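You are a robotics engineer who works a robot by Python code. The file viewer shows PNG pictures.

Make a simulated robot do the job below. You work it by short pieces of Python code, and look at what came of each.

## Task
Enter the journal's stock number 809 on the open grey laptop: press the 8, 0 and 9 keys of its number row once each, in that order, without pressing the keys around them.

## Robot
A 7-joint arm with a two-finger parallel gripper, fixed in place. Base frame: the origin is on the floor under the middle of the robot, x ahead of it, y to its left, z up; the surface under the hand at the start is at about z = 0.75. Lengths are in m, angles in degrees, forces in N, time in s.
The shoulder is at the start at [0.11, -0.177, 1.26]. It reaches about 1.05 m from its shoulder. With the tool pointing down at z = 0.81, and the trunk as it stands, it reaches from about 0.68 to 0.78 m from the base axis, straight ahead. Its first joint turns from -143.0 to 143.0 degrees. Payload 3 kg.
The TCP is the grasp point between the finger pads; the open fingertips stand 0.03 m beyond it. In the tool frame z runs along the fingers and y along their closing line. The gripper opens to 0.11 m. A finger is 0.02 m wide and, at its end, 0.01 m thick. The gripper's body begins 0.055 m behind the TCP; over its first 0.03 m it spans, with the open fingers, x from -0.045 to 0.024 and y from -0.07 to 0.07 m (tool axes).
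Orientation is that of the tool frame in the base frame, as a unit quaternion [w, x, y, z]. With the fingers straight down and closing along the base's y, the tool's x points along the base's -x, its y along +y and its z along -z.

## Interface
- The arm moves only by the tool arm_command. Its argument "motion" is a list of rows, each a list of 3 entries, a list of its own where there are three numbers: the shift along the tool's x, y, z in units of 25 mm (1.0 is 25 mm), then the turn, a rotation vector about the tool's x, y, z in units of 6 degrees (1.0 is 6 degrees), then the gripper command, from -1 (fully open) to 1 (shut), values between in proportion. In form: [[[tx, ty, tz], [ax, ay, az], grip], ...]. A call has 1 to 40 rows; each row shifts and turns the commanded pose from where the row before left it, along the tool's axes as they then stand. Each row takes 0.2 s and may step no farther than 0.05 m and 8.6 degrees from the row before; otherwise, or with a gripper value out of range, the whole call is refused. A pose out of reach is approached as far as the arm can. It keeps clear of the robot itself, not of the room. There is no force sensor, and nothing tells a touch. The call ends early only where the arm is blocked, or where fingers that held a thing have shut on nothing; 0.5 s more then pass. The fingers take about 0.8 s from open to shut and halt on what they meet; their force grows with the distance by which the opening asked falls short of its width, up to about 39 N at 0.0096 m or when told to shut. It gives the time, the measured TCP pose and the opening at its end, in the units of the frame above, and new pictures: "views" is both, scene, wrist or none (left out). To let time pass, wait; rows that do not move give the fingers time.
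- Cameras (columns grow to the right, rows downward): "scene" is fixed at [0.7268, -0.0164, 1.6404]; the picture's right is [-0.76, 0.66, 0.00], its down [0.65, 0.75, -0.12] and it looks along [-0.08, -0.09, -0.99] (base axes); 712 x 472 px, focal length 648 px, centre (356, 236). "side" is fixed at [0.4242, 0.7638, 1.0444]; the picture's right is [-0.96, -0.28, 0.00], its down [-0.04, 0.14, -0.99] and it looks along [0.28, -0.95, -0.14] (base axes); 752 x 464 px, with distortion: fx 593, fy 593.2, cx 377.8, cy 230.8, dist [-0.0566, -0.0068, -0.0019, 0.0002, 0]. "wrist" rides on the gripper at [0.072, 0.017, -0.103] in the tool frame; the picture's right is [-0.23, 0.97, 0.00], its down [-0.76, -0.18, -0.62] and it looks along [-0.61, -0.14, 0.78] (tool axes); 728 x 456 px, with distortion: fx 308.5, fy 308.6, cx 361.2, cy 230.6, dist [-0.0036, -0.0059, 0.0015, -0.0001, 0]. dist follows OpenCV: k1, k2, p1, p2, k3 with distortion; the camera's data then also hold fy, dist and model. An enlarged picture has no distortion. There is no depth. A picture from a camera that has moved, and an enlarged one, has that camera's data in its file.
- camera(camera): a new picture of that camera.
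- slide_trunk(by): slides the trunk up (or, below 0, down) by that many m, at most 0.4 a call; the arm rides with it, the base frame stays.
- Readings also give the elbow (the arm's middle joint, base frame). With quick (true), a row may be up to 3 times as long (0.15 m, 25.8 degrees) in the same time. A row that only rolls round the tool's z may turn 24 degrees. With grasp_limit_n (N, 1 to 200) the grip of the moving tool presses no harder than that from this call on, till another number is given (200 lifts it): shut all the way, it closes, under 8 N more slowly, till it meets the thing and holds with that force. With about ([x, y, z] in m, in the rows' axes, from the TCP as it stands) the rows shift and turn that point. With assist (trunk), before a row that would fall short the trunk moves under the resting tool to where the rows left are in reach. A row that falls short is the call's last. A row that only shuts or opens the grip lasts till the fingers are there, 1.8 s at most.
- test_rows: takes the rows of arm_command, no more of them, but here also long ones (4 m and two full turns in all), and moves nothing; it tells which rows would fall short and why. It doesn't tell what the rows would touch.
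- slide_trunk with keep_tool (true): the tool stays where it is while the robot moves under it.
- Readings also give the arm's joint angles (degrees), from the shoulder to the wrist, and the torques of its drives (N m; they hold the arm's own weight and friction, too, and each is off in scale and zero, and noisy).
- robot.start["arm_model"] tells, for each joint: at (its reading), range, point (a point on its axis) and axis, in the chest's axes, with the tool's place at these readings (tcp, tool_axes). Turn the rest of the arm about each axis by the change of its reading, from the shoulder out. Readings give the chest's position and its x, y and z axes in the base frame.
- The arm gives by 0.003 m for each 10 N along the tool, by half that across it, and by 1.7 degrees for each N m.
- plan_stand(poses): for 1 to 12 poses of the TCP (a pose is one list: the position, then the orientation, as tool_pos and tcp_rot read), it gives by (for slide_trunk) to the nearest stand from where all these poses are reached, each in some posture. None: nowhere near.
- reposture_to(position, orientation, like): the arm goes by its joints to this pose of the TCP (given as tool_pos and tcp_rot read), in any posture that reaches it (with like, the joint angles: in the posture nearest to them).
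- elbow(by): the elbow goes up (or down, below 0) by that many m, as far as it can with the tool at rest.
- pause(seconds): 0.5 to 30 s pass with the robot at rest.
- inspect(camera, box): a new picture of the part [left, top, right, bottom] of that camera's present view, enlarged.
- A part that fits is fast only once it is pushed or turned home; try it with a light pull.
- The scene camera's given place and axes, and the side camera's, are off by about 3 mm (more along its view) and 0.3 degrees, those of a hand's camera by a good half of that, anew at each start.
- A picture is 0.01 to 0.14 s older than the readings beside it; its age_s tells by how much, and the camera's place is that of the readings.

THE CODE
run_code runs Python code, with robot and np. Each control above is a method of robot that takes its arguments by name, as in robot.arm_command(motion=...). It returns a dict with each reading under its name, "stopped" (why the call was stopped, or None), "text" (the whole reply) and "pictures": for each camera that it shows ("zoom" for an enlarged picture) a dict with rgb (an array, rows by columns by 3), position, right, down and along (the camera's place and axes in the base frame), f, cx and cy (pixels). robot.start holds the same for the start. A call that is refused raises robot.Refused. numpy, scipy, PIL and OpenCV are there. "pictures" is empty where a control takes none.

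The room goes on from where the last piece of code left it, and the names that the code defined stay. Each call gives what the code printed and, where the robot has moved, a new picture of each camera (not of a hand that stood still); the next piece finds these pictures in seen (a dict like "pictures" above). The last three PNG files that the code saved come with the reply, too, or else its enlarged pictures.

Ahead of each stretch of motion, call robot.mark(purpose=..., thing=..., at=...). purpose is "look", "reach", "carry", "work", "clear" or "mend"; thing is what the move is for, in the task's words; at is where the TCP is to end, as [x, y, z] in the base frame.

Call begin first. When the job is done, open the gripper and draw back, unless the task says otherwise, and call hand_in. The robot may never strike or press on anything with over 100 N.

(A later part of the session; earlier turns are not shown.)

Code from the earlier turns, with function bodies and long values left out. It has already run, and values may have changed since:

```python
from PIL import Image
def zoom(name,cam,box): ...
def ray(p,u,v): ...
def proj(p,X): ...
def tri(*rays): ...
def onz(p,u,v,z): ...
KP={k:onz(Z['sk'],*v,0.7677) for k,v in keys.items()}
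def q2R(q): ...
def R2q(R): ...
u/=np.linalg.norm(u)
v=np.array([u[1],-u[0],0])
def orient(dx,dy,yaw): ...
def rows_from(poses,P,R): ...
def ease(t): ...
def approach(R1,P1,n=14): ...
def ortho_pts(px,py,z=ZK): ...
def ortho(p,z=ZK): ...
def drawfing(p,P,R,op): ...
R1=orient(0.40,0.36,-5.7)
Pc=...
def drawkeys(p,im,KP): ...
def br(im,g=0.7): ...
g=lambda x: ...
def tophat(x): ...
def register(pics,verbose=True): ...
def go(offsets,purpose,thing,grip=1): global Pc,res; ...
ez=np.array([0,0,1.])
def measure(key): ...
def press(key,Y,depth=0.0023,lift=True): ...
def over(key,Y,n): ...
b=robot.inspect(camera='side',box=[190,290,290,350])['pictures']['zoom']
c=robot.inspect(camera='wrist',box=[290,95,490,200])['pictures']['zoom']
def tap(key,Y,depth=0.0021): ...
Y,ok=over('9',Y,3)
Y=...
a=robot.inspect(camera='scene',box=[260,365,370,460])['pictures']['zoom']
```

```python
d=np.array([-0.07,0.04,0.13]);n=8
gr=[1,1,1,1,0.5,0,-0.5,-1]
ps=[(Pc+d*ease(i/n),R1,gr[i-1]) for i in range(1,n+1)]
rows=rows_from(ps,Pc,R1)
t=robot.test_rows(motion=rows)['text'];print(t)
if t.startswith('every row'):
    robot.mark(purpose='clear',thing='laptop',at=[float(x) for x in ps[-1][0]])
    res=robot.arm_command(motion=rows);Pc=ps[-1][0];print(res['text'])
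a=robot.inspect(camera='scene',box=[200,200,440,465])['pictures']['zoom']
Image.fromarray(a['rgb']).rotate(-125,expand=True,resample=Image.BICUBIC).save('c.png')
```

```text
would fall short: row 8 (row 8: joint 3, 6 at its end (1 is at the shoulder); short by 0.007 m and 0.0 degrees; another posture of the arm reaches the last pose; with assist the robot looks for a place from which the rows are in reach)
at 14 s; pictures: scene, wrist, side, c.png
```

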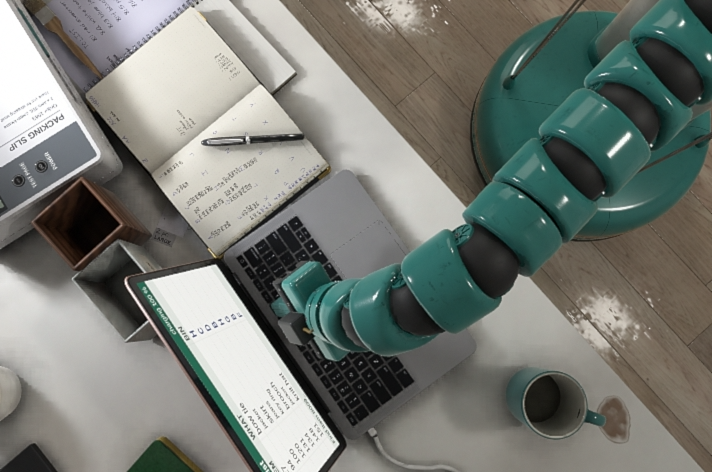

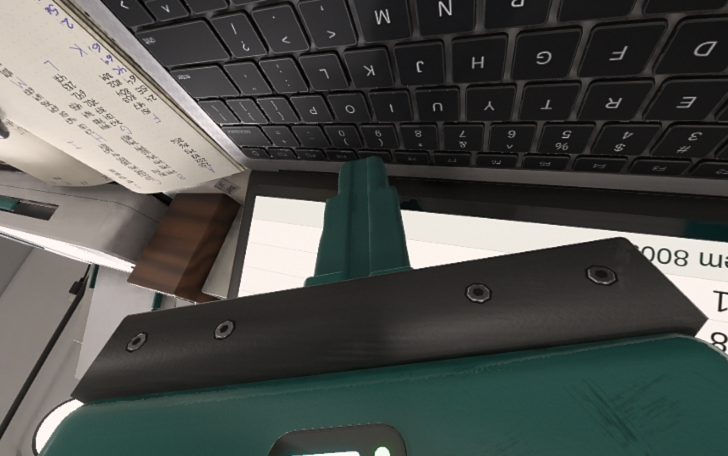

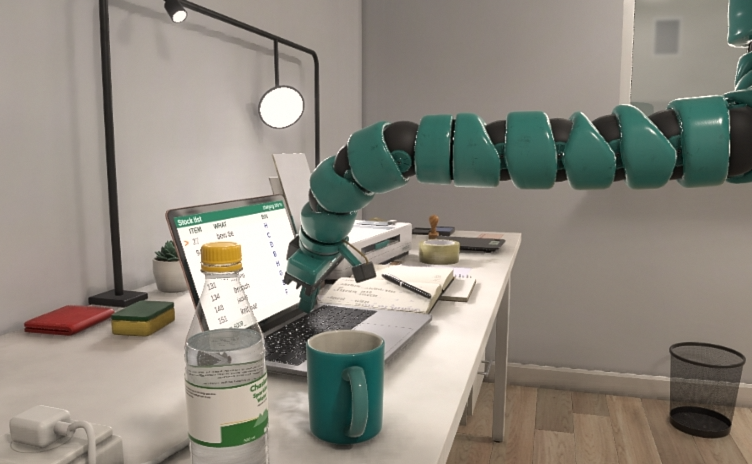

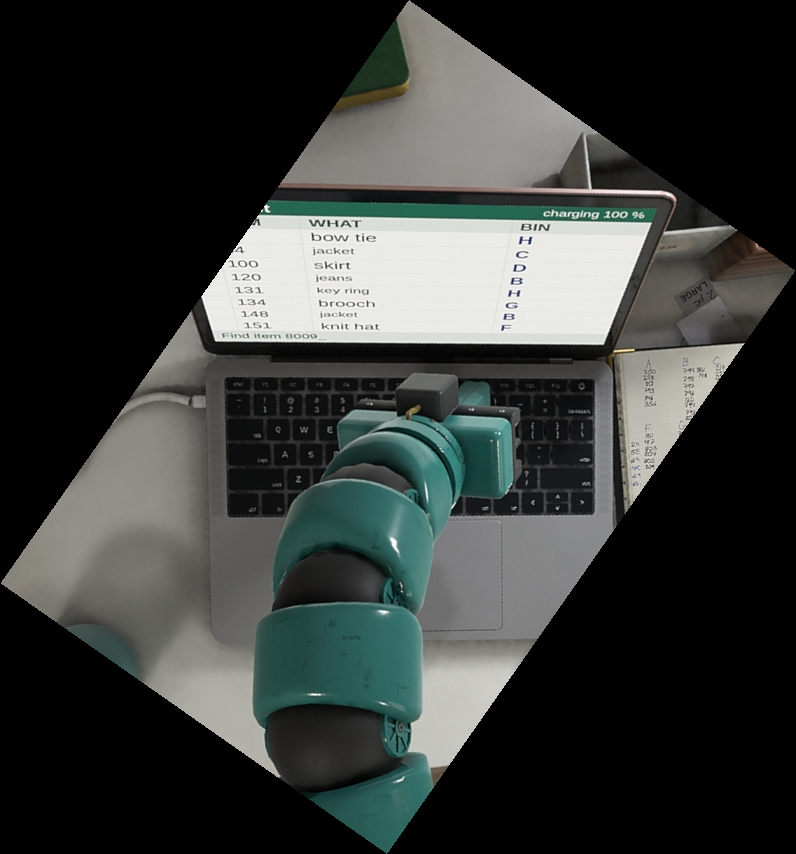

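```python
d=np.array([-0.055,0.08,0.125]);n=8
ps=[(Pc+d*ease(i/n),R1,gr[i-1]) for i in range(1,n+1)]
rows=rows_from(ps,Pc,R1)
t=robot.test_rows(motion=rows)['text'];print(t)
if t.startswith('every row'):
    robot.mark(purpose='clear',thing='laptop',at=[float(x) for x in ps[-1][0]])
    res=robot.arm_command(motion=rows);Pc=ps[-1][0];print(res['text'])
a=robot.inspect(camera='scene',box=[200,200,440,465])['pictures']['zoom']
Image.fromarray(a['rgb']).rotate(-125,expand=True,resample=Image.BICUBIC).save('c.png')
```

```text
every row is in reach
time_s: 15.8
tool_pos: [0.7311, -0.0052, 0.9335]
tcp_rot: [0.199, 0.046, 0.959, -0.196]
opening: 0.1102
joint angles: [-75.1, 23.6, 33.5, 10.4, -10.4, -35.4, 13.0]
joint torques: [1.04, 8.26, 3.9, 7.25, -0.96, 0.34, 0.12]
elbow: [0.444, 0.046, 1.0648]
joints allow a turn about the tool's z of: [160.0, -180.0]
trunk travel left (down, up): [-0.567, 0.323]
chest position: [0.0023, 0.0002, 1.1744]
chest axes: [[1.0, 0.0, -0.0018], [0.0, 1.0, 0.0002], [0.0018, -0.0002, 1.0]]
at 16 s; pictures: scene, wrist, side, c.png
```

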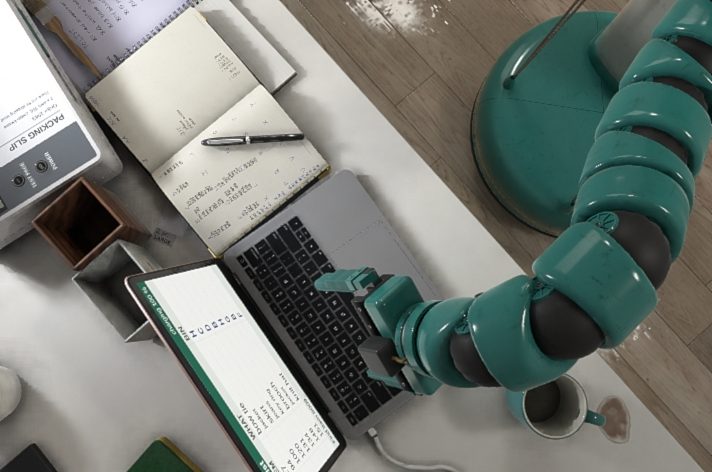

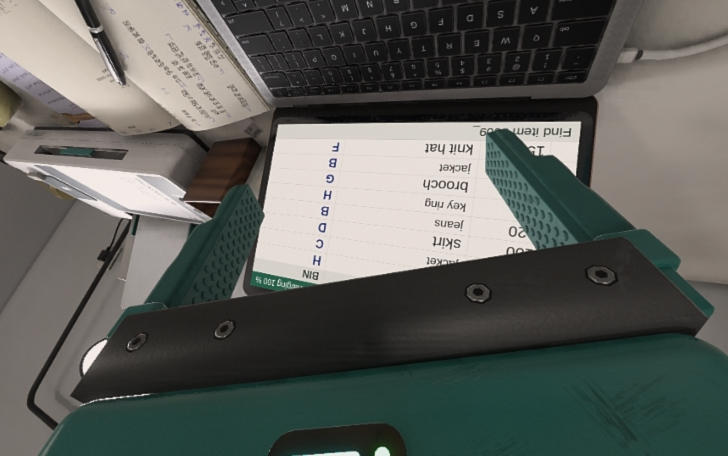

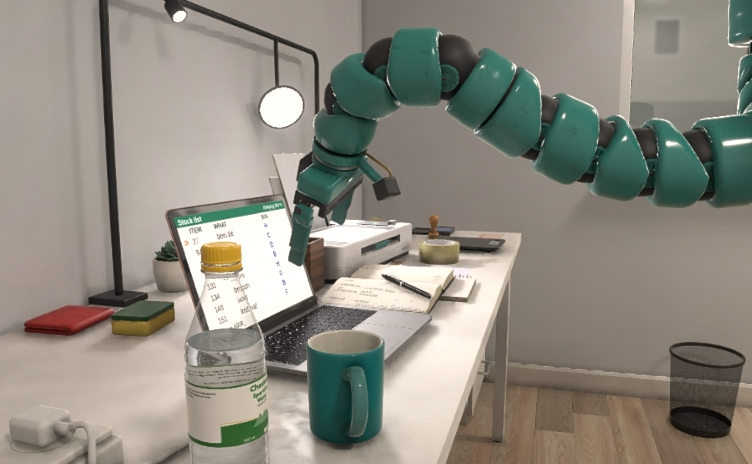

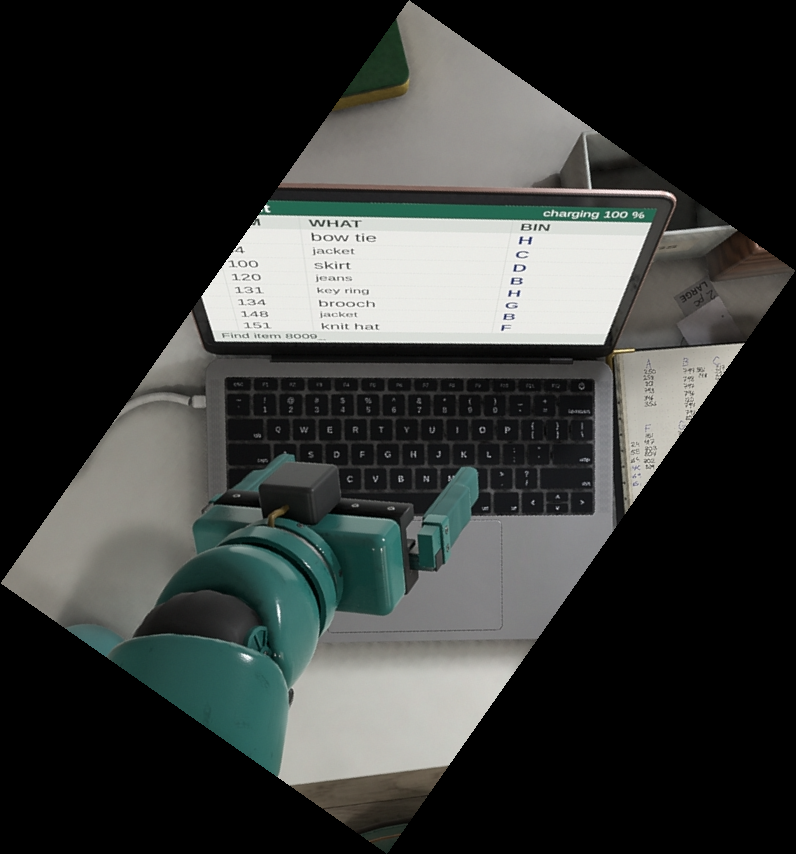

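Request:
hand_in()

```text
Handed in.
```

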